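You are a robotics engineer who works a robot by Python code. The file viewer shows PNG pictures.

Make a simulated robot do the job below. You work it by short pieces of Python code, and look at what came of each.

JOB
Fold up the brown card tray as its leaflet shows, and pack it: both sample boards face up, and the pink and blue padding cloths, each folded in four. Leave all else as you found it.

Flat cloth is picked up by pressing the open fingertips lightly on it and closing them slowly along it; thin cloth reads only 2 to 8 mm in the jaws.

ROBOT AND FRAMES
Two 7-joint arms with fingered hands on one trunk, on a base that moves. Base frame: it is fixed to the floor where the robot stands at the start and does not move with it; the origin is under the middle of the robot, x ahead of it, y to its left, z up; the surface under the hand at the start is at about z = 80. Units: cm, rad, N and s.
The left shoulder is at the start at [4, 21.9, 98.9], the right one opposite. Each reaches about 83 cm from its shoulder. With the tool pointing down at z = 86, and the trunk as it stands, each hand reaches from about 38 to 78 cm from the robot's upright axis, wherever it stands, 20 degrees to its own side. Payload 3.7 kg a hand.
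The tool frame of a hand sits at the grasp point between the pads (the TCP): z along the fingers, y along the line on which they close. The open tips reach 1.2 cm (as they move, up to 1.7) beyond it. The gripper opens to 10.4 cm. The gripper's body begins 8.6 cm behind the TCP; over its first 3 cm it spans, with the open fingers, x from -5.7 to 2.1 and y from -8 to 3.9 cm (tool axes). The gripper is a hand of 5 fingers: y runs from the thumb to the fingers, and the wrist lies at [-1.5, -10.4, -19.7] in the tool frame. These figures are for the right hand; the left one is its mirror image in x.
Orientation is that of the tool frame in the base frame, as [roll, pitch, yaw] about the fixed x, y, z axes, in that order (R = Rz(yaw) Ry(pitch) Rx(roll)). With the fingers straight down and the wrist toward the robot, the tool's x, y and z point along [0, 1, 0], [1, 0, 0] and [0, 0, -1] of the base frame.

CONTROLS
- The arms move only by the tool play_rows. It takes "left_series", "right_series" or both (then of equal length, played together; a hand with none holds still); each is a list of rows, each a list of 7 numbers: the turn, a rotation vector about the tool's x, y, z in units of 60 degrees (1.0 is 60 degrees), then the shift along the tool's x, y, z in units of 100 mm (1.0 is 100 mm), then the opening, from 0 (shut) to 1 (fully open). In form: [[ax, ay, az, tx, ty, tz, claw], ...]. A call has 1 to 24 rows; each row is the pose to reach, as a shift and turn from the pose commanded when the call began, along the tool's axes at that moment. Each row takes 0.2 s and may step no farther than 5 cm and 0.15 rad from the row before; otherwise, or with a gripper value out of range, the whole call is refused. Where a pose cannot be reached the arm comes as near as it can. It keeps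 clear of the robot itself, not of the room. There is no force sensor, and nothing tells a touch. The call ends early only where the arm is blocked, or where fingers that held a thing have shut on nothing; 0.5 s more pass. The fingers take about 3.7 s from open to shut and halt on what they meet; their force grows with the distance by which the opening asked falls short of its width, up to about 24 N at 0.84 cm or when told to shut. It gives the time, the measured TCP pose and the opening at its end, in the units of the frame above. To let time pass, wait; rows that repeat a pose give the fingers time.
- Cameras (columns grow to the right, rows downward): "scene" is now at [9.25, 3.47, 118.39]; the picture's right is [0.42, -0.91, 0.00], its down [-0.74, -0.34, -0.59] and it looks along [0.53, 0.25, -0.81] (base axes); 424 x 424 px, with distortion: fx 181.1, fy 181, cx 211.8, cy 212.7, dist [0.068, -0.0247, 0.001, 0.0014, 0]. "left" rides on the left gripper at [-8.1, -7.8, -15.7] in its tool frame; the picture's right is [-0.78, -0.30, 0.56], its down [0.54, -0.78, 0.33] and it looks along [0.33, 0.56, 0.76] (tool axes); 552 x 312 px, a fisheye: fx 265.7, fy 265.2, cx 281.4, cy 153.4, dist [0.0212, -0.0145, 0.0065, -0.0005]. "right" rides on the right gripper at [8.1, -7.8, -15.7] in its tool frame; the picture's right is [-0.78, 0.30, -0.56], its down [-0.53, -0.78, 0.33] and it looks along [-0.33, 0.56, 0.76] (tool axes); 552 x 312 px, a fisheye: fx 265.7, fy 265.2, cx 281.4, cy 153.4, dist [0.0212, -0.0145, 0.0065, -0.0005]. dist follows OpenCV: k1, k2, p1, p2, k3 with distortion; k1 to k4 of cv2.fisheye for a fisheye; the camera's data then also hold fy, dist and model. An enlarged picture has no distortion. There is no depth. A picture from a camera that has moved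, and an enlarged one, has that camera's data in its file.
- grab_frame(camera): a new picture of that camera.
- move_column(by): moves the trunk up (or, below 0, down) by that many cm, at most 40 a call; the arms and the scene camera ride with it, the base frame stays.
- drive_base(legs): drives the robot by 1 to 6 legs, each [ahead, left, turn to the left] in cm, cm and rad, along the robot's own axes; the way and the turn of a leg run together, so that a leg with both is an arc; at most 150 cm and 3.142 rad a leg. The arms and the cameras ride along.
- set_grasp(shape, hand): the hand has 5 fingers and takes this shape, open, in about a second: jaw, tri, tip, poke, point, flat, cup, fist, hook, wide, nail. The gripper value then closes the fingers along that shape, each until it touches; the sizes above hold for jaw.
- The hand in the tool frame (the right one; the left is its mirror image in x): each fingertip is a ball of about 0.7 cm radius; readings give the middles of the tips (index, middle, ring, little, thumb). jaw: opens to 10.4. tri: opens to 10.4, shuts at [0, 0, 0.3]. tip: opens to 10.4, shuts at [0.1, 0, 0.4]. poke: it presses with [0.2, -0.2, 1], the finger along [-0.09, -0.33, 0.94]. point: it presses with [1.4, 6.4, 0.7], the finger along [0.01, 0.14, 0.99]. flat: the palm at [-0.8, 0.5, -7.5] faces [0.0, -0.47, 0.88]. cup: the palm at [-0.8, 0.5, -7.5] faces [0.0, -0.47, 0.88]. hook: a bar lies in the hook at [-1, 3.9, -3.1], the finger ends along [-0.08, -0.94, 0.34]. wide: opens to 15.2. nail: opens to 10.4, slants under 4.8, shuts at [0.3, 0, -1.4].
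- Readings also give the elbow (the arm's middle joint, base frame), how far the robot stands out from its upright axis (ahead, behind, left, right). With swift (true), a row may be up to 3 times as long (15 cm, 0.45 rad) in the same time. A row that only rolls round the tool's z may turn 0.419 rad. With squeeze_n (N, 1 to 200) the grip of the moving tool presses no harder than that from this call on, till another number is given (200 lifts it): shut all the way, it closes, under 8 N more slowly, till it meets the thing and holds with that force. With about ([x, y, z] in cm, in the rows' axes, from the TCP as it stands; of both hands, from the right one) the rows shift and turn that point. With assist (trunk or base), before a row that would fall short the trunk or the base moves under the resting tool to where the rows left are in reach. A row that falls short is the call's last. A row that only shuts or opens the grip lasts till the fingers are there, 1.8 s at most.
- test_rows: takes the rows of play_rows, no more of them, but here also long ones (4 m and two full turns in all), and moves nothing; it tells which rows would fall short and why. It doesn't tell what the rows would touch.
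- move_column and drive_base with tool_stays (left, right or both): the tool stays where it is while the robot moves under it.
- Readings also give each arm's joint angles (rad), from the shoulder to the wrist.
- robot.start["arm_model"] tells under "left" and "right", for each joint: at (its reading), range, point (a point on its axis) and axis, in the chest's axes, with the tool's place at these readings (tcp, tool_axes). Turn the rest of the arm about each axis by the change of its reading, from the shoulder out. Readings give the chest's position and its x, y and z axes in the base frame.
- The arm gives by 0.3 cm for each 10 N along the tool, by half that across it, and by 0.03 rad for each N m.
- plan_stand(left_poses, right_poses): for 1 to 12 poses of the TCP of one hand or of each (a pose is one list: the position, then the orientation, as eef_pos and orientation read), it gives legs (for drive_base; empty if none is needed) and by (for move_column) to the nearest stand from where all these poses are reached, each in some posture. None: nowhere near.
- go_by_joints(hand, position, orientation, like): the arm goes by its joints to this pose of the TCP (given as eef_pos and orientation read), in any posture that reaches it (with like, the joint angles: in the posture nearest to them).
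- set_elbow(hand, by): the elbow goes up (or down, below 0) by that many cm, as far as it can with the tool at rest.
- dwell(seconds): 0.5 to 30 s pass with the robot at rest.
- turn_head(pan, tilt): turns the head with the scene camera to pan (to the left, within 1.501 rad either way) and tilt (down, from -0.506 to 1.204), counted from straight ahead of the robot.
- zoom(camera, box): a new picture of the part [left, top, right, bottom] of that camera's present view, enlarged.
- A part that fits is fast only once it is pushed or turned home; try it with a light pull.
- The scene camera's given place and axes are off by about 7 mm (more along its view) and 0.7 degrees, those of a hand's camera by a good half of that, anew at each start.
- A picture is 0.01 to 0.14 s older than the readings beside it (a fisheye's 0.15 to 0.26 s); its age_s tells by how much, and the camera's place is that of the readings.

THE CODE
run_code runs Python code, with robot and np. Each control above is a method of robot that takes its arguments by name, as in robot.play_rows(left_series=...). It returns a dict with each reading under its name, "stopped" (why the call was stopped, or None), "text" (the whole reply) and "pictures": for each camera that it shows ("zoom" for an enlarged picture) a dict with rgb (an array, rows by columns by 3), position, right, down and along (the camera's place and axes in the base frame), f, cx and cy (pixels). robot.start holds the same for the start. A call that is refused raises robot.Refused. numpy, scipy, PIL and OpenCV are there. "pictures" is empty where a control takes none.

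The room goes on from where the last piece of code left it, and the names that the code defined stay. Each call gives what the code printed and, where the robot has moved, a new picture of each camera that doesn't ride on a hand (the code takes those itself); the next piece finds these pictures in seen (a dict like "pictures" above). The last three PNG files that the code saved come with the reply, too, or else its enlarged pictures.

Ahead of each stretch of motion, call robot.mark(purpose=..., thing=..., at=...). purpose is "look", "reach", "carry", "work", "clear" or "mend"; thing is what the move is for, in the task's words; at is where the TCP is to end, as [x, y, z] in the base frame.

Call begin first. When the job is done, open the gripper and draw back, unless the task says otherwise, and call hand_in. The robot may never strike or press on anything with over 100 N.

Request:
begin()

```text
The code runs in /workdir/runs/start0.
t: 0.0
left_eef_pos: [43.49, 38.19, 98.16]
left_orientation: [-3.136, -0.005, 1.571]
left_width: 10.38
left_shape: jaw
left_fingertips: [[-0.63, 5.77, 0.28], [1.02, 5.89, 0.42], [2.75, 6.04, -0.07], [4.23, 5.68, -1.93], [-0.08, -5.88, 0.18]]
left_joint angles: [1.491, 1.295, -0.789, 1.895, 1.419, -1.707, 0.511]
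left_elbow: [14.1, 52.02, 99.48]
right_eef_pos: [60.92, -5.51, 96.79]
right_orientation: [-3.138, 0.005, 1.571]
right_width: 10.38
right_shape: jaw
right_fingertips: [[0.61, 5.84, 0.22], [-1.02, 5.87, 0.43], [-2.8, 5.95, 0.03], [-4.25, 5.65, -1.96], [0.04, -5.85, 0.23]]
right_joint angles: [1.756, 0.281, -1.262, 1.25, -2.042, 1.588, -2.246]
right_elbow: [34.41, -28.9, 105.3]
trunk travel left (down, up): [-22.6, 24.5]
robot x, y, heading: [0.32, 0.11, 0.003]
stands out: [68.0, 43.0, 59.0, 36.0]
chest position: [0.17, 0.15, 98.88]
chest axes: [[1.0, 0.0, -0.0016], [0.0, 1.0, -0.0016], [0.0016, 0.0016, 1.0]]
head pan, tilt: [0.435, 0.942]
at 0 s; pictures: scene
```

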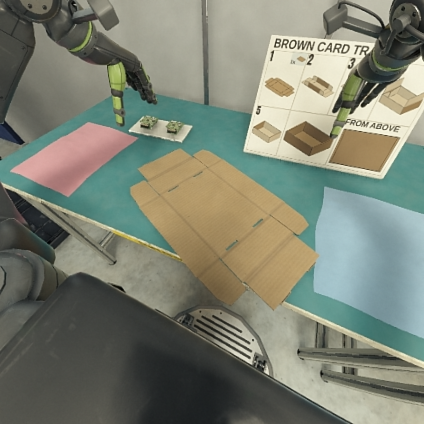

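```python
import numpy as np, json
from PIL import Image
print(robot.start.keys())
for k,v in robot.start.items():
    if k not in ('pictures','text'): print(k, v)
p=robot.start['pictures']['scene']
print({k:v for k,v in p.items() if k!='rgb'})
z=robot.zoom(camera='scene',box=[235,20,424,190])
print({k:v for k,v in z['pictures']['zoom'].items() if k!='rgb'}, z['pictures']['zoom']['rgb'].shape)
Image.fromarray(z['pictures']['zoom']['rgb']).save('leaf.png')
z=robot.zoom(camera='scene',box=[120,130,330,320])
Image.fromarray(z['pictures']['zoom']['rgb']).save('blank.png')
```

```text
dict_keys(['stopped', 'text', 't', 'left_eef_pos', 'left_orientation', 'left_width', 'left_shape', 'left_fingertips', 'left_joint angles', 'left_elbow', 'right_eef_pos', 'right_orientation', 'right_width', 'right_shape', 'right_fingertips', 'right_joint angles', 'right_elbow', 'trunk travel left (down, up)', 'robot x, y, heading', 'stands out', 'chest position', 'chest axes', 'head pan, tilt', 'pictures', 'arm_model'])
stopped None
t 0.0
left_eef_pos [43.49, 38.19, 98.16]
left_orientation [-3.136, -0.005, 1.571]
left_width 10.38
left_shape jaw
left_fingertips [[-0.63, 5.77, 0.28], [1.02, 5.89, 0.42], [2.75, 6.04, -0.07], [4.23, 5.68, -1.93], [-0.08, -5.88, 0.18]]
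left_joint angles [1.491, 1.295, -0.789, 1.895, 1.419, -1.707, 0.511]
left_elbow [14.1, 52.02, 99.48]
right_eef_pos [60.92, -5.51, 96.79]
right_orientation [-3.138, 0.005, 1.571]
right_width 10.38
right_shape jaw
right_fingertips [[0.61, 5.84, 0.22], [-1.02, 5.87, 0.43], [-2.8, 5.95, 0.03], [-4.25, 5.65, -1.96], [0.04, -5.85, 0.23]]
right_joint angles [1.756, 0.281, -1.262, 1.25, -2.042, 1.588, -2.246]
right_elbow [34.41, -28.9, 105.3]
trunk travel left (down, up) [-22.6, 24.5]
robot x, y, heading [0.32, 0.11, 0.003]
stands out [68.0, 43.0, 59.0, 36.0]
chest position [0.17, 0.15, 98.88]
chest axes [[1.0, 0.0, -0.0016], [0.0, 1.0, -0.0016], [0.0016, 0.0016, 1.0]]
head pan, tilt [0.435, 0.942]
arm_model {'left': {'at': [1.49103, 1.29469, -0.78819, 1.8949, 1.4186, -1.70623, 0.51086], 'range': [[-1.15192, 2.96706], [-0.40143, 2.56563], [-2.56563, 2.56563], [0.03491, 2.51327], [-2.86234, 2.86234], [-2.00713, 2.00713], [-3.00197, 3.00197]], 'point': [[3.85, 14.9, 0.09], [3.85, 21.75, 0.1], [6.43, 30.91, -0.09], [13.94, 51.88, 0.77], [20.64, 48.99, 6.97], [32.79, 39.22, 19.36], [36.09, 39.26, 14.95]], 'axis': [[0.0, -1.0, -0.0016], [0.0782, -0.0016, 0.9969], [-0.2719, -0.9621, 0.0198], [0.6209, -0.1911, -0.7602], [-0.6103, 0.4907, -0.6219], [-0.392, -0.8693, -0.3012], [-0.5996, -0.0069, 0.8002]], 'slides': [False, False, False, False, False, False, False], 'tcp': [43.18, 37.89, -0.41], 'tool_axes': [[0.0009, 1.0, 0.0092], [1.0, -0.0008, -0.0027], [-0.0027, 0.0092, -1.0]]}, 'right': {'at': [1.7565, 0.2803, -1.261, 1.25, -2.04291, 1.58877, -2.24641], 'range': [[-1.15192, 2.96706], [-0.40143, 2.56563], [-2.56563, 2.56563], [0.03491, 2.51327], [-2.86234, 2.86234], [-2.00713, 2.00713], [-3.00197, 3.00197]], 'point': [[3.85, -15.22, 0.04], [3.85, -22.07, 0.03], [12.83, -24.71, 1.73],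 [34.2, -29.03, 6.39], [40.45, -22.82, 10.15], [50.2, -7.27, 17.88], [53.51, -7.29, 13.48]], 'axis': [[0.0, -1.0, -0.0016], [0.1861, 0.0016, -0.9825], [0.9442, -0.277, 0.1784], [-0.2601, -0.2944, 0.9196], [0.4896, 0.7807, 0.3884], [-0.623, 0.6248, -0.4707], [0.6012, -0.0024, -0.7991]], 'slides': [False, False, False, False, False, False, False], 'tcp': [60.63, -5.83, -1.86], 'tool_axes': [[0.0008, 1.0, -0.0024], [1.0, -0.0008, -0.0007], [-0.0007, -0.0024, -1.0]]}}
{'position': array([  9.25,   3.47, 118.39]), 'right': array([ 4.207e-01, -9.072e-01,  8.000e-04]), 'down': array([-0.7352, -0.3414, -0.5856]), 'along': array([ 0.5315,  0.2458, -0.8106]), 'f': 181.1, 'cx': 211.8, 'cy': 212.7, 'fy': 181.0, 'dist': array([ 0.068 , -0.0247,  0.001 ,  0.0014,  0.    ]), 'model': 'radial', 'age_s': 0.022}
{'position': array([  9.25,   3.47, 118.39]), 'right': array([ 4.207e-01, -9.072e-01,  8.000e-04]), 'down': array([-0.7352, -0.3414, -0.5856]), 'along': array([ 0.5315,  0.2458, -0.8106]), 'f': 415.0, 'cx': -50.4, 'cy': 453.6, 'age_s': 0.022} (424, 424, 3)
at 0 s; pictures: leaf.png, blank.png
```

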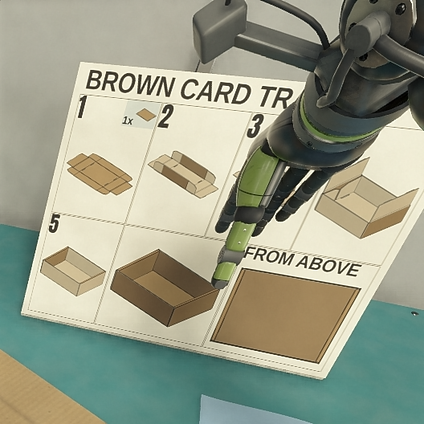

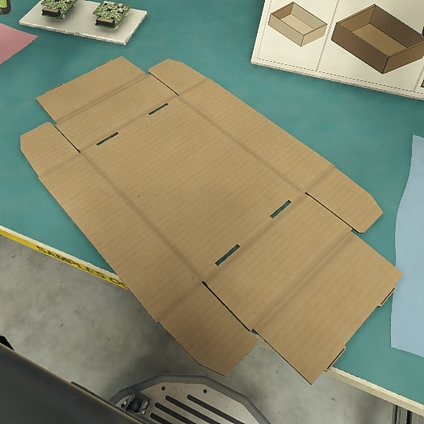

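```python
def Z(cam,box,name=None,scale=2):
    z=robot.zoom(camera=cam,box=box)['pictures']['zoom']
    if name:
        im=Image.fromarray(z['rgb']); im=im.resize((im.width*scale,im.height*scale),Image.LANCZOS); im.save(name)
    return z
def G(cam,name=None,scale=2):
    z=robot.grab_frame(camera=cam)['pictures'][cam]
    if name:
        im=Image.fromarray(z['rgb']); im=im.resize((im.width*scale,im.height*scale),Image.LANCZOS); im.save(name)
    return z
Z('scene',[255,45,345,115],'a.png')
gr=G('right','r.png'); gl=G('left','l.png')
```

```text
at 0 s; pictures: a.png, r.png, l.png
```

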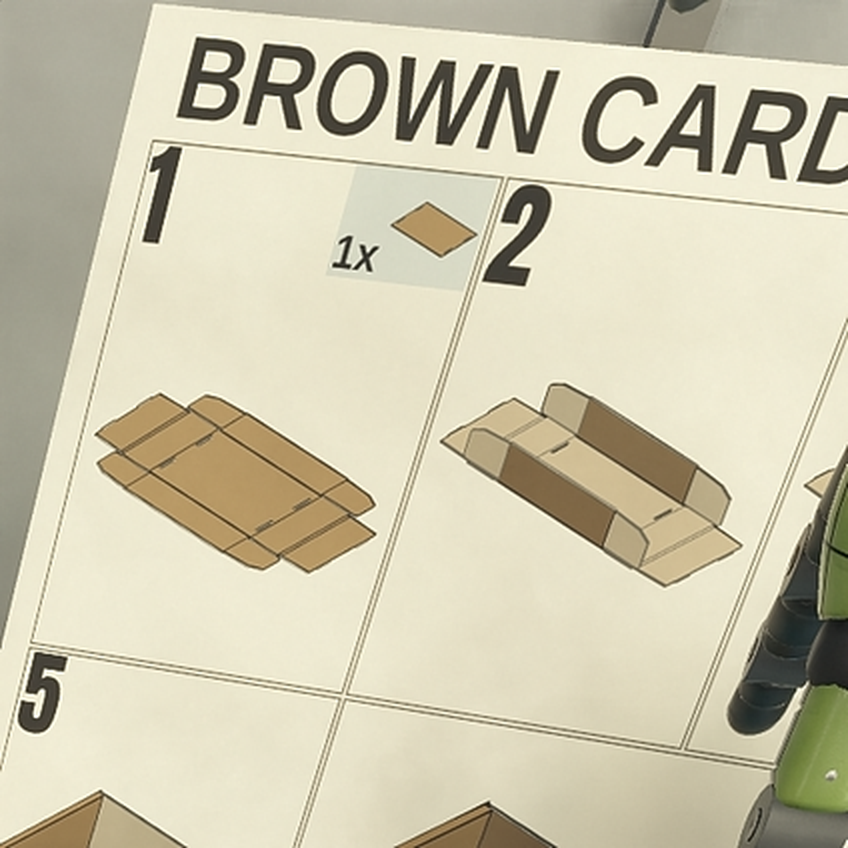

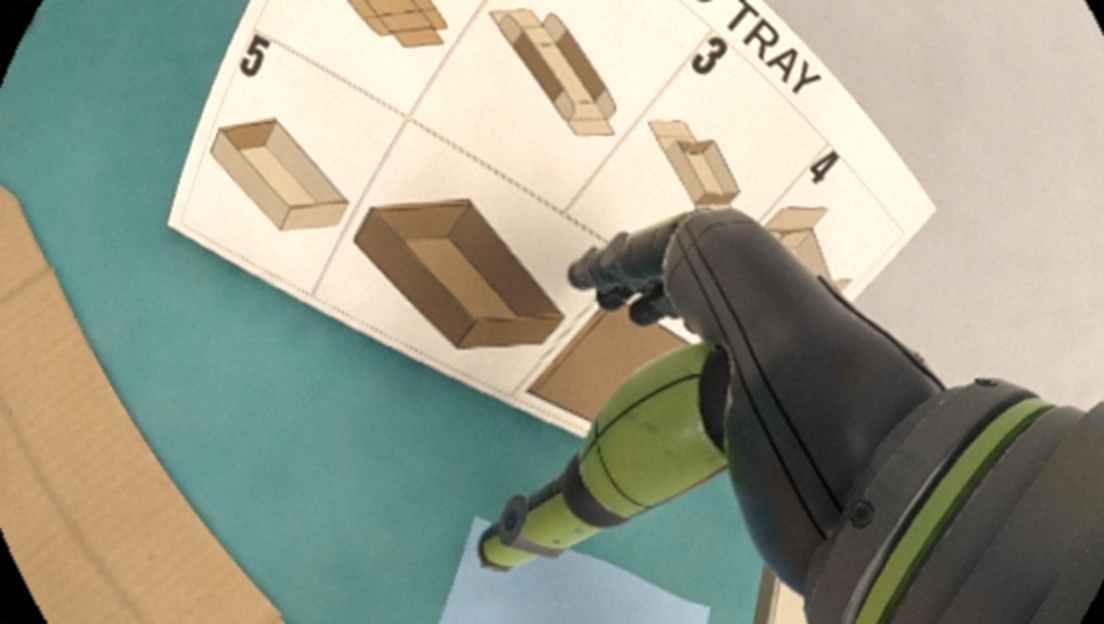

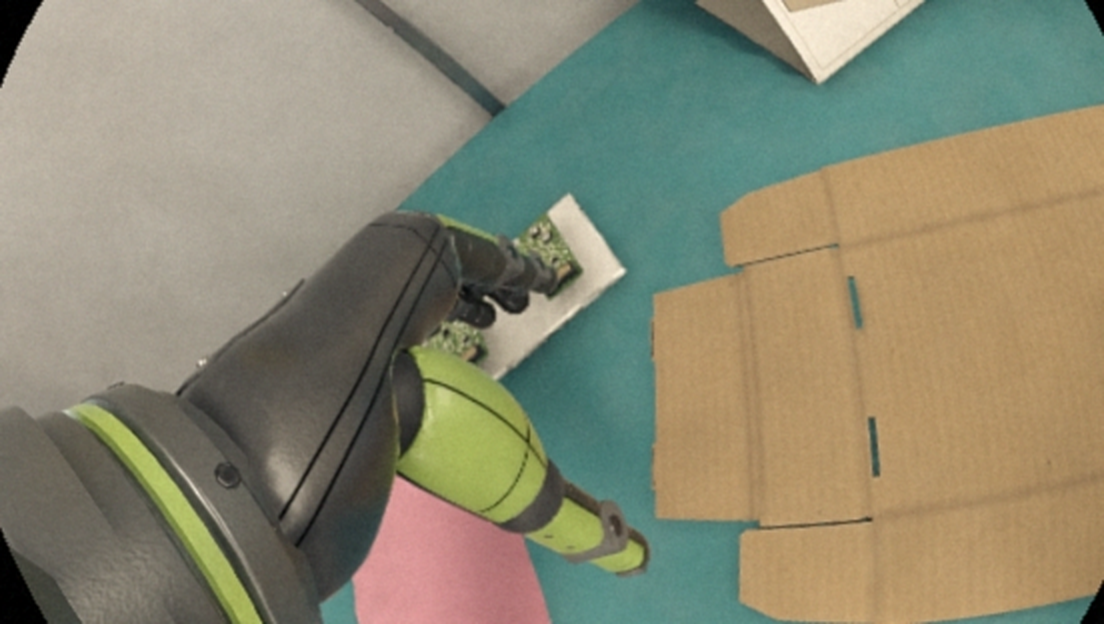

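```python
Z('right',[310,40,440,160],'a.png')
Z('scene',[365,65,424,125],'b.png')
Z('scene',[120,95,205,160],'c.png')
```

```text
at 0 s; pictures: a.png, b.png, c.png
```

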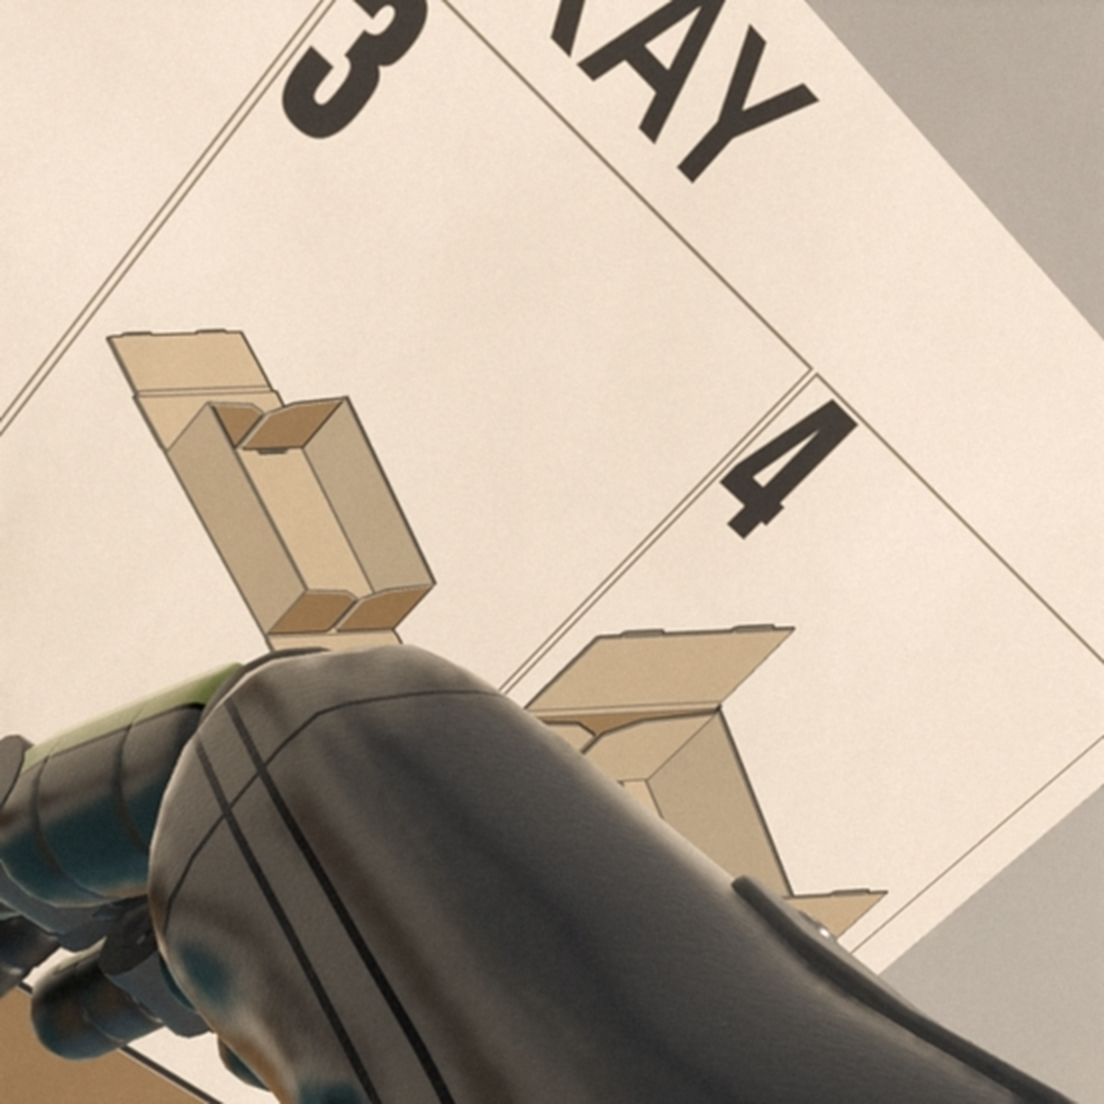

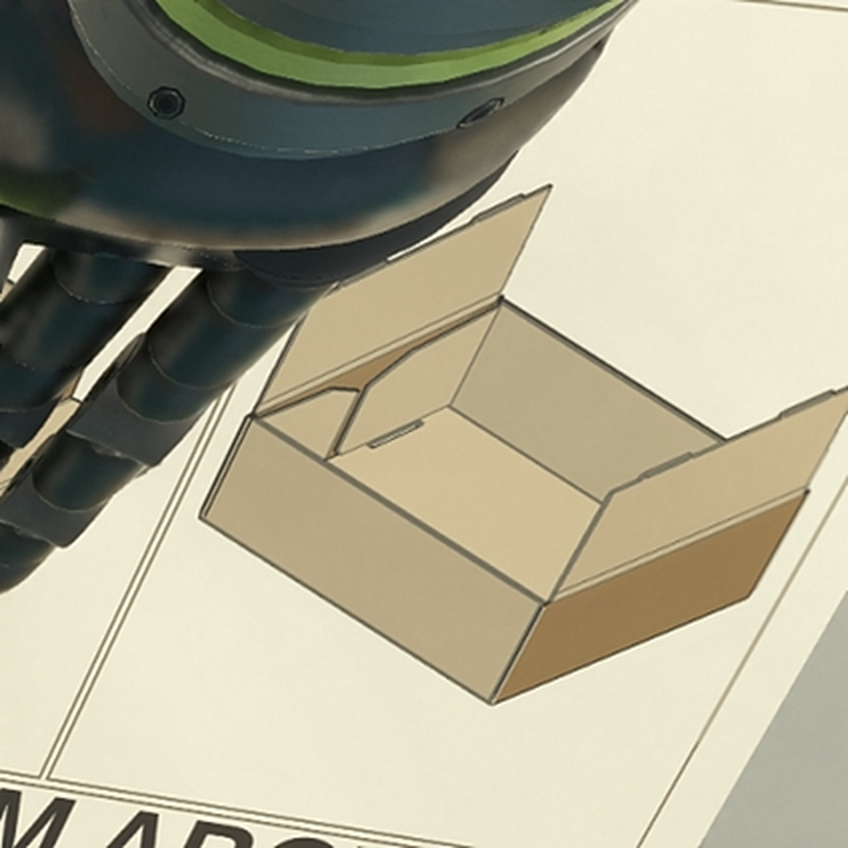

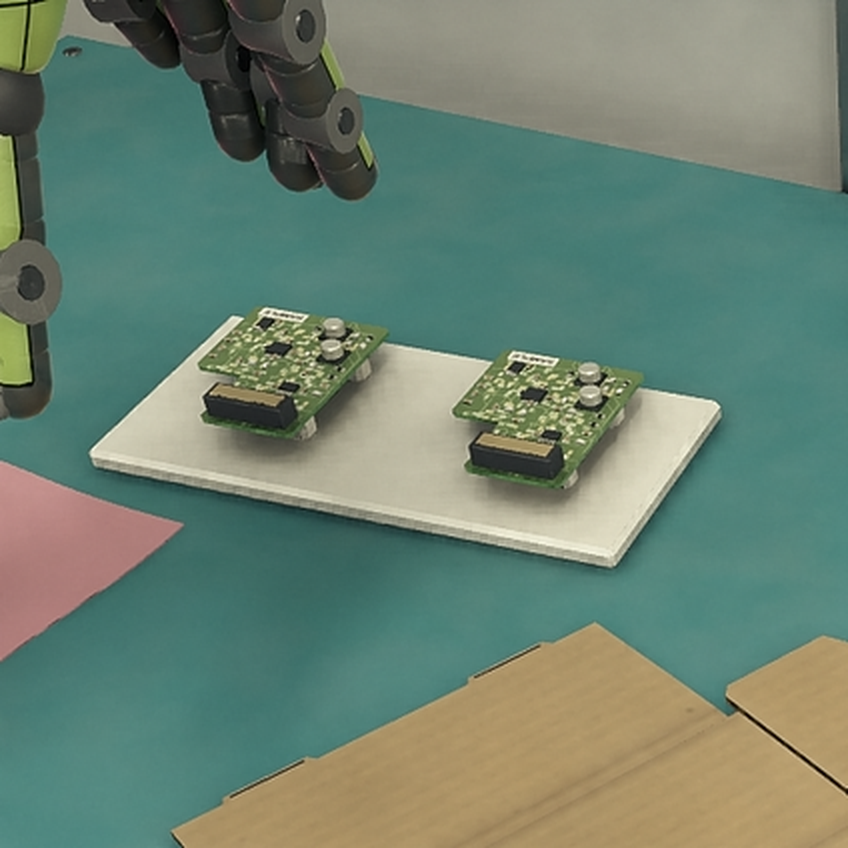

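```python
import cv2
from scipy.spatial.transform import Rotation as Rot
def proj(c,P):
    P=np.atleast_2d(np.array(P,float)); d=P-c['position']
    x=d@c['right']; y=d@c['down']; z=d@c['along']
    f=c['f']; fy=c.get('fy',f); m=c.get('model',None)
    if m is None:
        return np.c_[c['cx']+f*x/z, c['cy']+fy*y/z]
    k=c['dist']
    if m=='radial':
        a=x/z;b=y/z;r2=a*a+b*b; s=1+k[0]*r2+k[1]*r2**2+k[4]*r2**3
        a2=a*s+2*k[2]*a*b+k[3]*(r2+2*a*a); b2=b*s+k[2]*(r2+2*b*b)+2*k[3]*a*b
        o=np.c_[c['cx']+f*a2,c['cy']+fy*b2]; o[(z<=0)|(r2>3.2)]=-1e4; return o
    r=np.hypot(x,y)+1e-9; th=np.arctan2(r,z); t=th*(1+k[0]*th**2+k[1]*th**4+k[2]*th**6+k[3]*th**8)
    return np.c_[c['cx']+f*t*x/r,c['cy']+fy*t*y/r]
def ray(c,uv):
    u,v=uv; f=c['f']; fy=c.get('fy',f); m=c.get('model',None)
    K=np.array([[f,0,c['cx']],[0,fy,c['cy']],[0,0,1]])
    if m is None: a,b=(u-c['cx'])/f,(v-c['cy'])/fy
    elif m=='radial':
        a,b=cv2.undistortPointsIter(np.array([[[u,v]]],float),K,np.array(c['dist']),None,None,(3,100,1e-9))[0,0]
    else:
        a,b=cv2.fisheye.undistortPoints(np.array([[[u,v]]],float),K,np.array(c['dist']))[0,0]
    d=a*c['right']+b*c['down']+c['along']; return d/np.linalg.norm(d)
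def onz(c,uv,z):
    d=ray(c,uv); return c['position']+d*(z-c['position'][2])/d[2]
def tri(obs):
    A=np.zeros((3,3));b=np.zeros(3)
    for c,uv in obs:
        d=ray(c,uv); M=np.eye(3)-np.outer(d,d); A+=M; b+=M@c['position']
    P=np.linalg.solve(A,b)
    err=[np.linalg.norm(np.cross(P-c['position'],ray(c,uv))) for c,uv in obs]
    return P,np.round(err,2)
def ortho(c,z,xr,yr,s=10,grid=5):
    # picture: up = +x, left = +y
    xs=np.arange(xr[1],xr[0],-1/s); ys=np.arange(yr[1],yr[0],-1/s)
    X,Y=np.meshgrid(xs,ys,indexing='ij')
    uv=proj(c,np.c_[X.ravel(),Y.ravel(),np.full(X.size,z)]).astype(np.float32)
    im=cv2.remap(c['rgb'],uv[:,0].reshape(X.shape),uv[:,1].reshape(X.shape),cv2.INTER_CUBIC).copy()
    if grid:
        ov=im.copy()
        for x in range(int(np.ceil(xr[0]/grid))*grid,int(xr[1])+1,grid):
            r=int(round((xr[1]-x)*s)); cv2.line(ov,(0,r),(im.shape[1],r),(255,255,255),1); cv2.putText(im,str(x),(2,r-2),0,0.4,(255,255,0),1);cv2.putText(ov,str(x),(2,r-2),0,0.4,(255,255,0),1)
        for y in range(int(np.ceil(yr[0]/grid))*grid,int(yr[1])+1,grid):
            q=int(round((yr[1]-y)*s)); cv2.line(ov,(q,0),(q,im.shape[0]),(255,255,255),1); cv2.putText(im,str(y),(q+2,12),0,0.4,(255,255,0),1);cv2.putText(ov,str(y),(q+2,12),0,0.4,(255,255,0),1)
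        im=cv2.addWeighted(im,0.72,ov,0.28,0)
    return im
sc=G('scene')
print(gl.get('model'))
Image.fromarray(ortho(sc,80,(10,85),(-55,75),8)).save('a.png')
Image.fromarray(ortho(gl,80,(10,85),(-25,75),8)).save('b.png')
zb=Z('scene',[120,130,330,320],'c.png')
```

```text
fisheye
at 0 s; pictures: a.png, b.png, c.png
```

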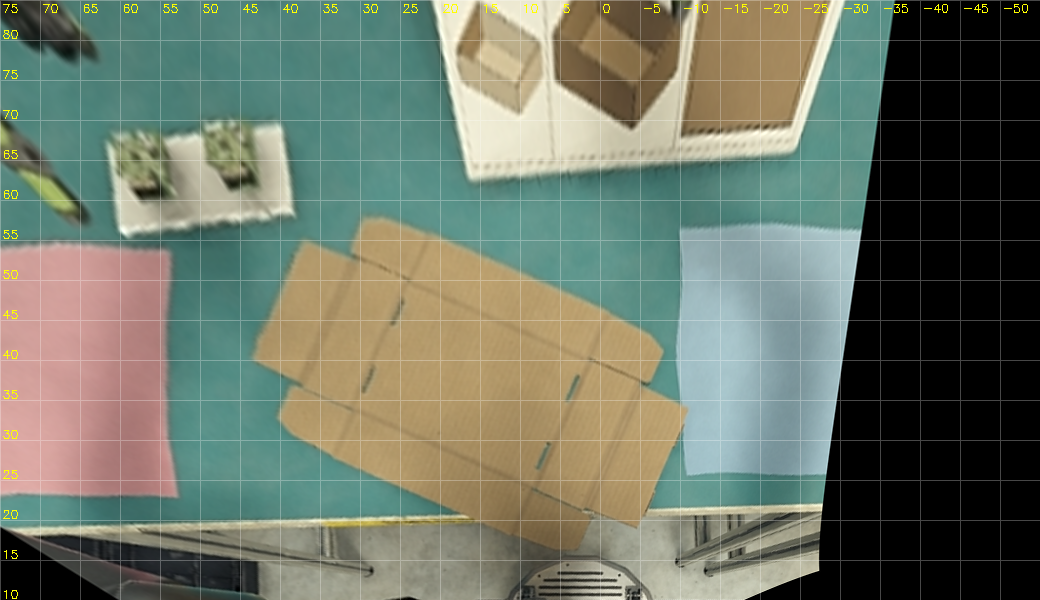

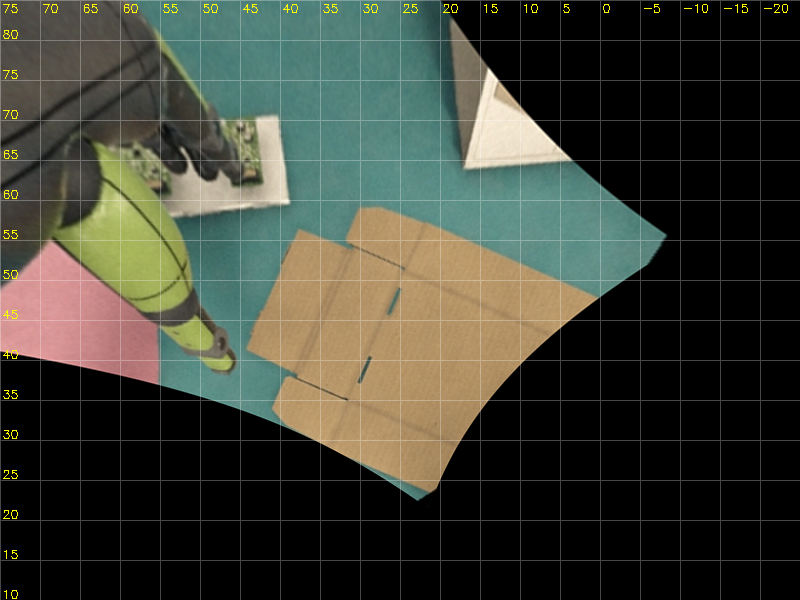

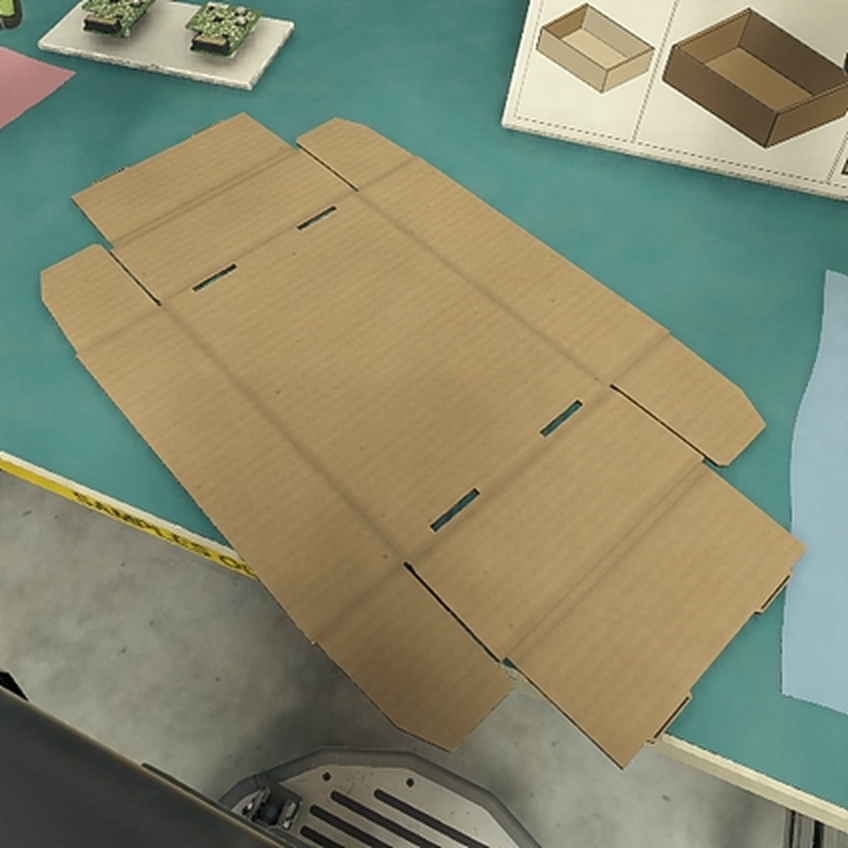

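```python
zl=Z('left',[310,60,552,302],'a.png')
z1=Z('scene',[125,140,225,240],'b.png')
z2=Z('scene',[205,195,325,315],'c.png')
print(zl['rgb'].shape,z1['rgb'].shape)
```

```text
(552, 552, 3) (424, 424, 3)
at 0 s; pictures: a.png, b.png, c.png
```

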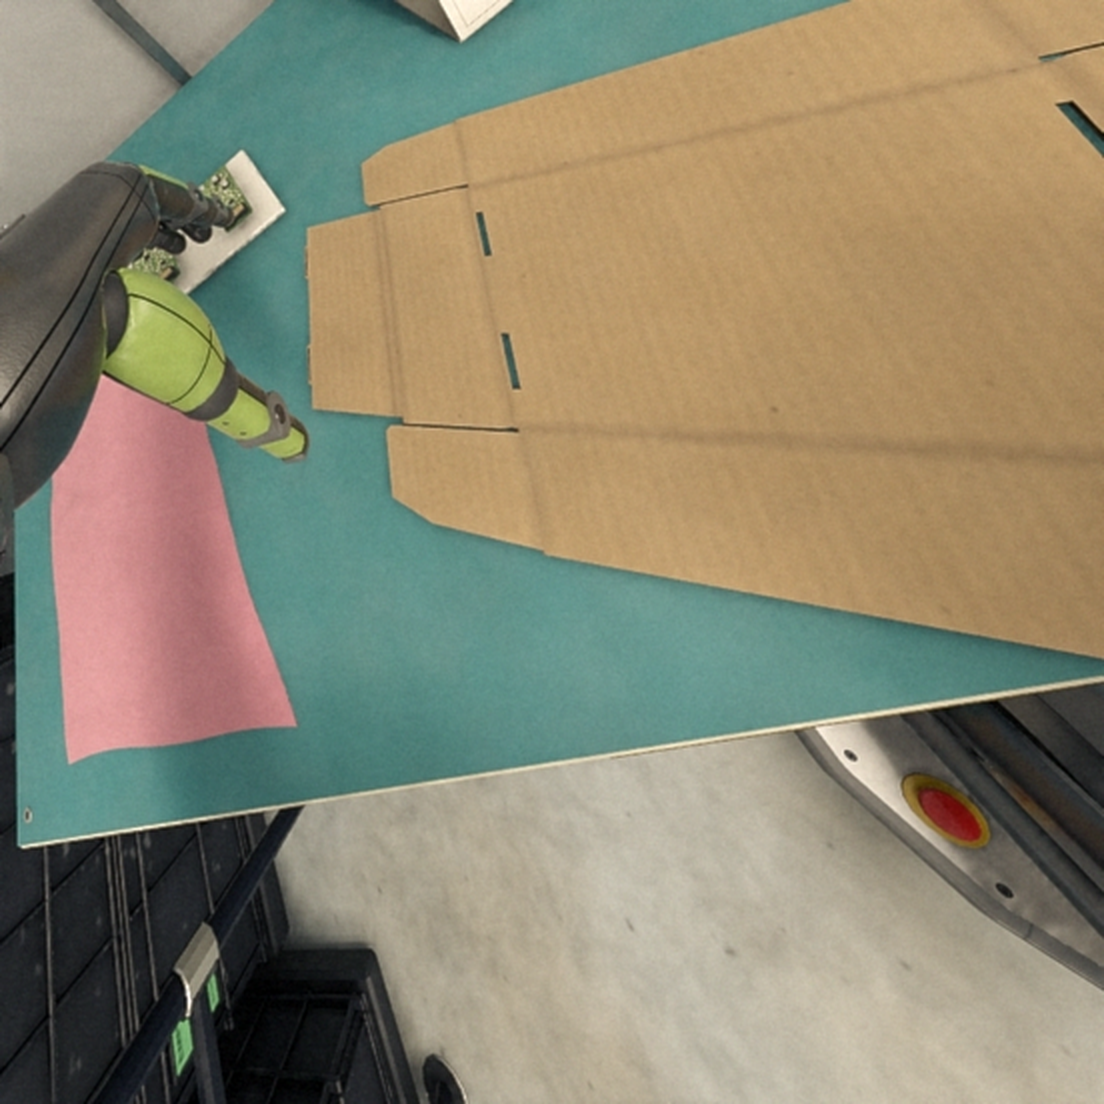

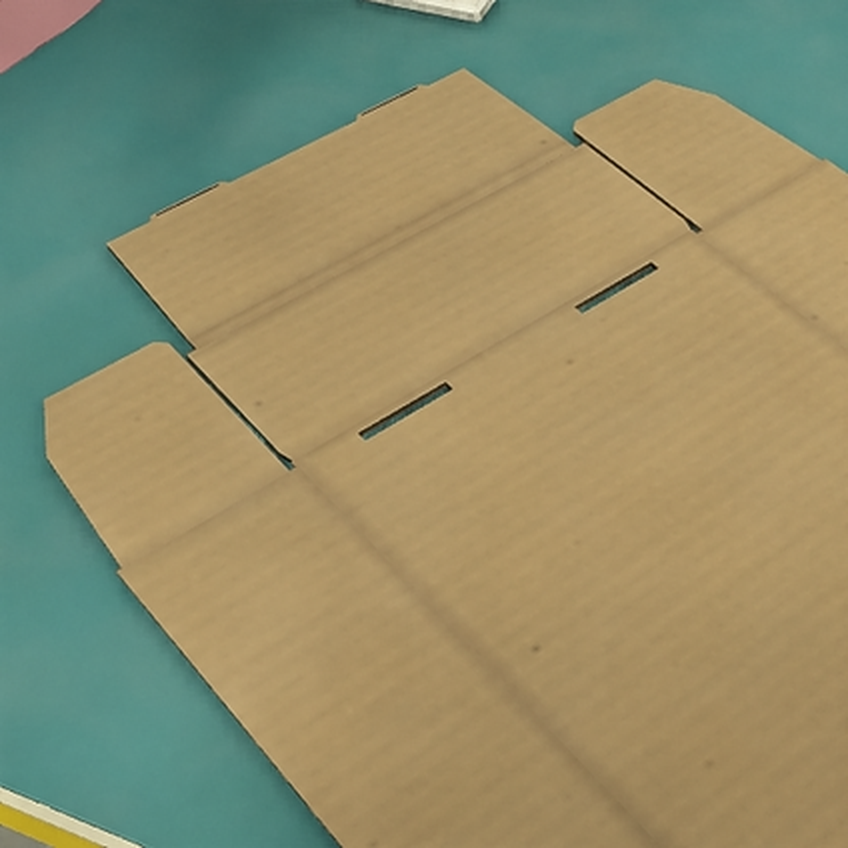

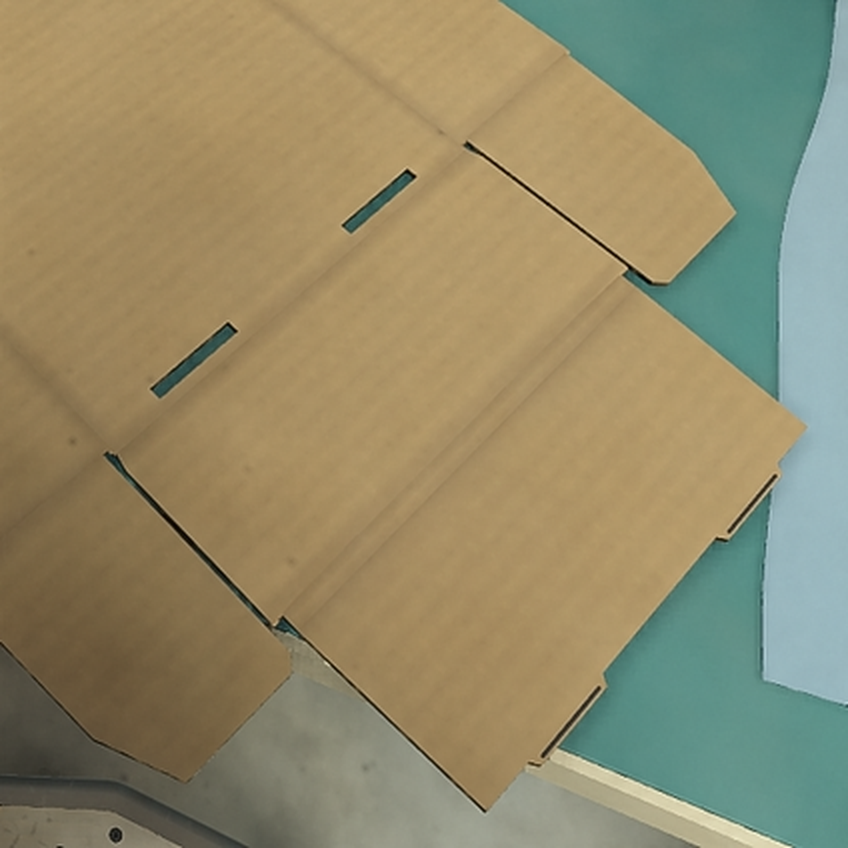

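```python
def h(p): return ((p[0]-0.5)/2,(p[1]-0.5)/2)
np.set_printoptions(precision=2,suppress=True,linewidth=160)
pairs={'innerL_far':((308,228),(464,69)),'innerL_near':((313,408),(108,244)),'cornerL_far':((468,186),(699,231)),'cornerL_near':((518,430),(292,466)),
'slotLf_a':((480,212),(655,265)),'slotLf_b':((488,255),(578,309)),'slotLn_a':((506,334),(449,385)),'slotLn_b':((517,388),(362,437)),
'earLn_a':((393,497),(45,400)),'earLn_b':((434,523),(48,458)),'wallLn':((545,553),(119,571)),'wallLf':((458,120),(824,160)),'earLf_a':((363,163),(656,80)),'earLf_b':((389,144),(717,96))}
for k,(a,b) in pairs.items():
    print(k,*tri([(zl,h(a)),(z1,h(b))]))
print(tri([(zl,h((1040,59))),(z2,h((465,145)))]), tri([(zl,h((1064,102))),(z2,h((412,173)))]))
print('pink corner',tri([(zl,h((297,726))),(sc,(68,196))]))
print('leaf corner',tri([(zl,h((461,41))),(zb,h((502,126)))]), tri([(gr,h((168,222))),(zb,h((502,126)))]), tri([(gr,h((168,222))),(zl,h((461,41)))]))
print('blue corner',tri([(gr,h((476,517))),(zb,h((827,270)))]))
print('plate',tri([(zl,h((285,209))),(zb,h((251,85)))]))
```

```text
innerL_far [56.92 38.05 78.5 ] [0.23 0.23]
innerL_near [41.54 45.02 78.22] [0.11 0.11]
cornerL_far [51.71 24.39 78.59] [0.25 0.25]
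cornerL_near [34.82 31.71 78.61] [0.19 0.19]
slotLf_a [49.18 25.   78.67] [0.27 0.27]
slotLf_b [45.87 26.53 78.61] [0.28 0.28]
slotLn_a [40.36 28.81 78.67] [0.21 0.21]
slotLn_b [37.03 30.29 78.56] [0.23 0.23]
earLn_a [33.74 41.59 78.45] [0.08 0.08]
earLn_b [31.6  39.66 78.48] [0.09 0.09]
wallLn [28.65 34.27 78.57] [0.13 0.13]
wallLf [57.49 21.59 78.84] [0.26 0.26]
earLf_a [59.51 30.14 78.72] [0.27 0.27]
earLf_b [59.49 27.25 78.85] [0.31 0.31]
(array([41.59,  1.01, 78.42]), array([0.3, 0.3])) (array([39.37,  2.47, 78.6 ]), array([0.3, 0.3]))
pink corner (array([23.49, 54.69, 78.76]), array([0.12, 0.12]))
leaf corner (array([64.87, 16.68, 78.53]), array([0.26, 0.26])) (array([65.8 , 16.88, 77.49]), array([0.2, 0.2])) (array([65.48, 16.37, 78.18]), array([0.03, 0.03]))
blue corner (array([ 59.14, -11.4 ,  78.01]), array([0.58, 0.58]))
plate (array([60.21, 39.18, 78.98]), array([0.19, 0.19]))
at 0 s; pictures: none, as the robot has not moved
```

```python
ZC=78.55
P={'cLf':onz(z1,h((699,231)),ZC),'cLn':onz(z1,h((292,466)),ZC),'cRf':onz(z2,h((465,145)),ZC),'cRn':onz(z2,h((106,454)),ZC)}
for k in P: print(k,P[k])
C=sum(P.values())/4
u=(P['cLf']+P['cLn']-P['cRf']-P['cRn'])/2; L=np.linalg.norm(u); u/=L
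v=(P['cLf']-P['cLn']+P['cRf']-P['cRn'])/2; W=np.linalg.norm(v); v/=W
print(C,L,W,u,v,u@v,np.degrees(np.arctan2(v[1],v[0])))
def loc(p): d=p-C; return np.array([d@u,d@v])
for nm,c,pts in [('z1',z1,[(464,69),(108,244),(655,265),(578,309),(449,385),(362,437),(45,400),(48,458),(119,571),(824,160),(656,80),(717,96),(575,122),(583,145),(188,354),(195,347),(577,147),(152,342),(168,343),(149,217),(222,181),(356,118),(422,84)]),
 ('z2',z2,[(806,427),(486,811),(627,268),(272,626),(287,618),(736,212),(695,153),(570,51),(667,284),(188,781),(96,740),(291,675),(408,170),(416,177),(342,225),(350,234),(229,323),(238,331),(150,389),(159,398),(780,474),(726,540),(606,685),(540,765)])]:
    for q in pts: print(nm,q,loc(onz(c,h(q),ZC)))
```

```text
cLf [51.47 24.51 78.55]
cLn [34.73 31.89 78.55]
cRf [41.16  1.19 78.55]
cRn [24.41  8.57 78.55]
[37.94 16.54 78.55] 25.50186906534929 18.3021470806774 [0.4  0.91 0.  ] [ 0.92 -0.4   0.  ] 0.0012596872268089046 -23.786129241796456
z1 (464, 69) [27.27  8.39]
z1 (108, 244) [27.16 -8.39]
z1 (655, 265) [12.38  6.65]
z1 (578, 309) [12.41  2.96]
z1 (449, 385) [12.36 -2.89]
z1 (362, 437) [12.29 -6.6 ]
z1 (45, 400) [ 21.15 -14.03]
z1 (48, 458) [ 18.57 -15.22]
z1 (119, 571) [ 12.54 -15.77]
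z1 (824, 160) [12.71 15.76]
z1 (656, 80) [21.28 14.06]
z1 (717, 96) [18.74 15.28]
z1 (575, 122) [21.28  9.72]
z1 (583, 145) [19.88  9.04]
z1 (188, 354) [19.85 -9.09]
z1 (195, 347) [20.   -8.71]
z1 (577, 147) [19.94  8.78]
z1 (152, 342) [21.26 -9.76]
z1 (168, 343) [20.83 -9.35]
z1 (149, 217) [27.53 -6.43]
z1 (222, 181) [27.57 -3.17]
z1 (356, 118) [27.46  3.07]
z1 (422, 84) [27.58  6.45]
z2 (806, 427) [-27.06   8.5 ]
z2 (486, 811) [-27.15  -8.28]
z2 (627, 268) [-19.8    9.19]
z2 (272, 626) [-19.92  -9.09]
z2 (287, 618) [-20.05  -8.58]
z2 (736, 212) [-21.05  14.13]
z2 (695, 153) [-18.62  15.29]
z2 (570, 51) [-12.62  15.88]
z2 (667, 284) [-21.09   9.69]
z2 (188, 781) [-21.23 -13.89]
z2 (96, 740) [-18.78 -15.1 ]
z2 (291, 675) [-21.22  -9.68]
z2 (408, 170) [-12.06   6.65]
z2 (416, 177) [-12.45   6.63]
z2 (342, 225) [-12.03   3.01]
z2 (350, 234) [-12.47   2.94]
z2 (229, 323) [-12.1   -2.85]
z2 (238, 331) [-12.51  -2.84]
z2 (150, 389) [-12.07  -6.56]
z2 (159, 398) [-12.5   -6.55]
z2 (780, 474) [-27.35   6.44]
z2 (726, 540) [-27.38   3.29]
z2 (606, 685) [-27.41  -3.05]
z2 (540, 765) [-27.43  -6.22]
at 0 s; pictures: none, as the robot has not moved
```

```python
za=Z('scene',[215,275,285,320],'a.png')
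zc=Z('scene',[105,200,185,270],'b.png')
zd=Z('right',[0,60,160,312],'c.png')
```

```text
at 0 s; pictures: a.png, b.png, c.png
```

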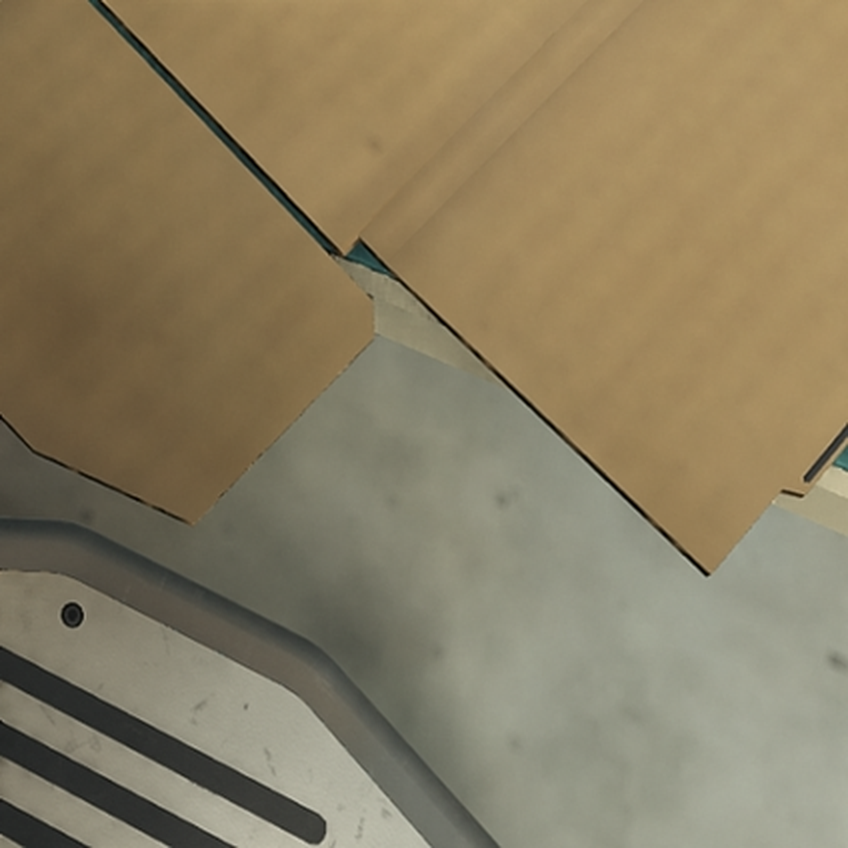

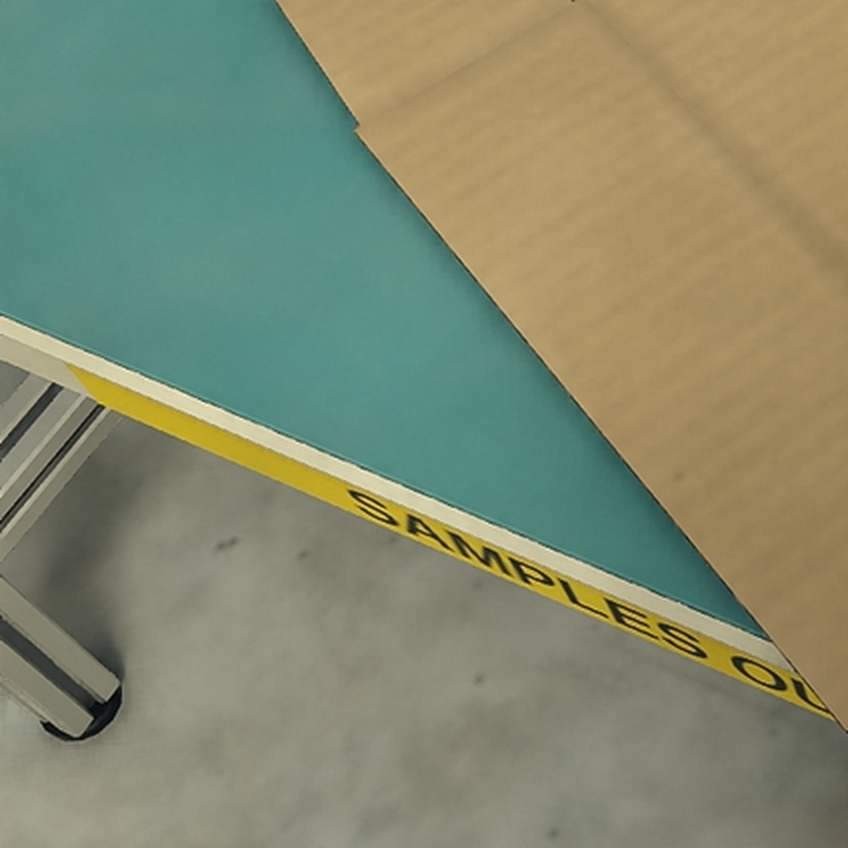

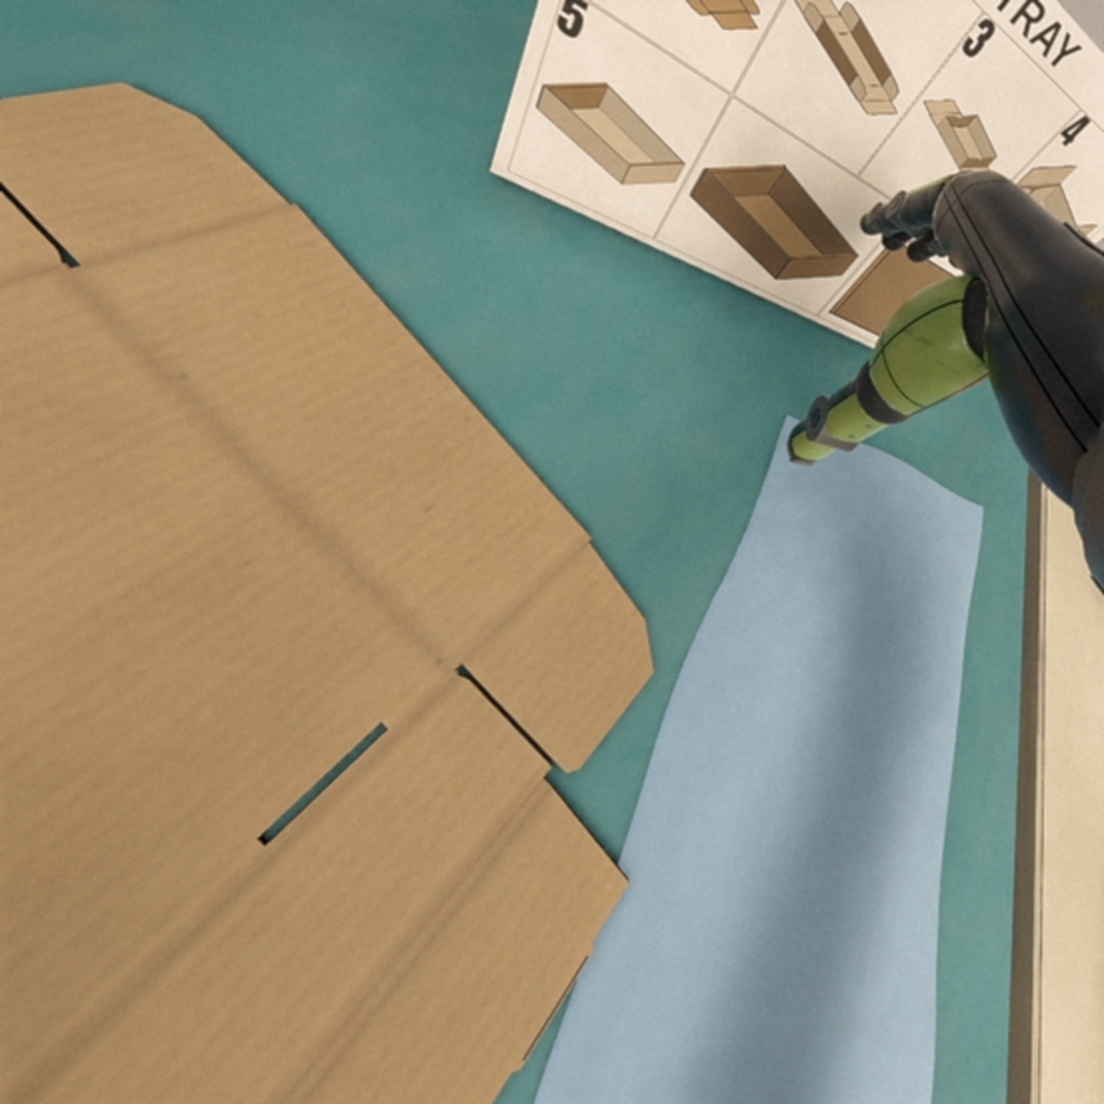

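```python
from scipy.optimize import least_squares
obs={k:[('l',zl,h(a)),('s',z1,h(b))] for k,(a,b) in pairs.items()}
obs['cornerL_far'].append(('r',zd,h((76,266)))); obs['wallLf'].append(('r',zd,h((297,204)))); obs['earLf_a'].append(('r',zd,h((124,83)))); obs['earLf_b'].append(('r',zd,h((194,114))))
obs['cornerRf']=[('l',zl,h((1040,59))),('s',z2,h((465,145))),('r',zd,h((459,667)))]
obs['slotRf_a']=[('l',zl,h((1064,102))),('s',z2,h((412,173))),('r',zd,h((384,726)))]
obs['slotRf_b']=[('s',z2,h((346,230))),('r',zd,h((261,842)))]
obs['wallRf']=[('s',z2,h((570,51))),('r',zd,h((591,540)))]
obs['earRf_b']=[('s',z2,h((695,153))),('r',zd,h((645,618)))]
obs['earRf_a']=[('s',z2,h((736,212))),('r',zd,h((654,671)))]
obs['innerRf']=[('s',z2,h((806,427))),('r',zd,h((629,880)))]
obs['rollRf']=[('s',z2,h((627,268))),('r',zd,h((551,768)))]
obs['leaf']=[('l',zl,h((461,41))),('s',zb,h((502,126))),('r',zd,h((491,170)))]
obs['blue']=[('s',zb,h((827,270))),('r',zd,h((787,415)))]
obs['pink']=[('l',zl,h((297,726))),('s',sc,(68,196))]
obs['plate']=[('l',zl,h((285,209))),('s',zb,h((251,85)))]
def adj(c,x):
    R0=np.c_[c['right'],c['down'],c['along']]
    R=R0@Rot.from_rotvec(x[3:6]).as_matrix(); d=dict(c); d['position']=c['position']+R0@x[:3]; d['right'],d['down'],d['along']=R.T; return d
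keys=list(obs); P0=np.array([tri([(c,q) for _,c,q in obs[k]])[0] for k in keys])
sig={'s':np.r_[.4,.4,.7,.008,.008,.008],'l':np.r_[.3,.3,.4,.005,.005,.005],'r':np.r_[.3,.3,.4,.005,.005,.005]}
def res(x):
    X={'s':x[:6],'l':x[6:12],'r':x[12:18]}; Pp=x[18:].reshape(-1,3); r=[X[k]/sig[k] for k in X]
    for k,p in zip(keys,Pp):
        for n,c,q in obs[k]: r.append((proj(adj(c,X[n]),p)[0]-q)/0.6)
    return np.concatenate(r)
o=least_squares(res,np.r_[np.zeros(18),P0.ravel()],loss='soft_l1')
print(o.cost, o.x[:18].reshape(3,6)*[1,1,1,57,57,57])
for k,p in zip(keys,o.x[18:].reshape(-1,3)): print(k,p)
CAL={'scene':o.x[:6].copy(),'left':o.x[6:12].copy(),'right':o.x[12:18].copy()}
Image.fromarray(ortho(adj(zd,CAL['right']),78.3,(20,85),(-60,30),10)).save('a.png')
Image.fromarray(ortho(adj(zl,CAL['left']),78.3,(10,75),(0,100),10)).save('b.png')
ze=Z('right',[200,200,552,312],'c.png')
```

```text
13.093608861926032 [[ 0.7  -0.14 -0.72 -0.12 -0.02  0.07]
 [-0.03  0.1   0.02  0.36  0.25 -0.03]
 [-0.16  0.01  0.05  0.16 -0.2   0.11]]
innerL_far [57.09 37.67 78.67]
innerL_near [41.67 44.62 78.53]
cornerL_far [52.04 23.99 78.49]
cornerL_near [35.01 31.47 78.64]
slotLf_a [49.44 24.64 78.64]
slotLf_b [46.09 26.2  78.6 ]
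slotLn_a [40.57 28.51 78.7 ]
slotLn_b [37.21 30.04 78.59]
earLn_a [33.92 41.31 78.62]
earLn_b [31.78 39.42 78.59]
wallLn [28.82 34.07 78.58]
wallLf [58.16 21.2  78.49]
earLf_a [59.92 29.8  78.61]
earLf_b [59.87 26.92 78.8 ]
cornerRf [41.74  0.37 78.33]
slotRf_a [39.53  1.84 78.47]
slotRf_b [36.1   3.34 78.45]
wallRf [47.91 -2.3  78.5 ]
earRf_b [45.05 -7.67 78.32]
earRf_a [42.9  -9.46 78.4 ]
innerRf [ 35.21 -12.75  78.41]
rollRf [38.77 -6.25 78.48]
leaf [65.2  16.25 78.6 ]
blue [ 59.24 -11.7   78.14]
pink [23.66 54.52 78.85]
plate [60.39 38.78 79.15]
at 0 s; pictures: a.png, b.png, c.png
```

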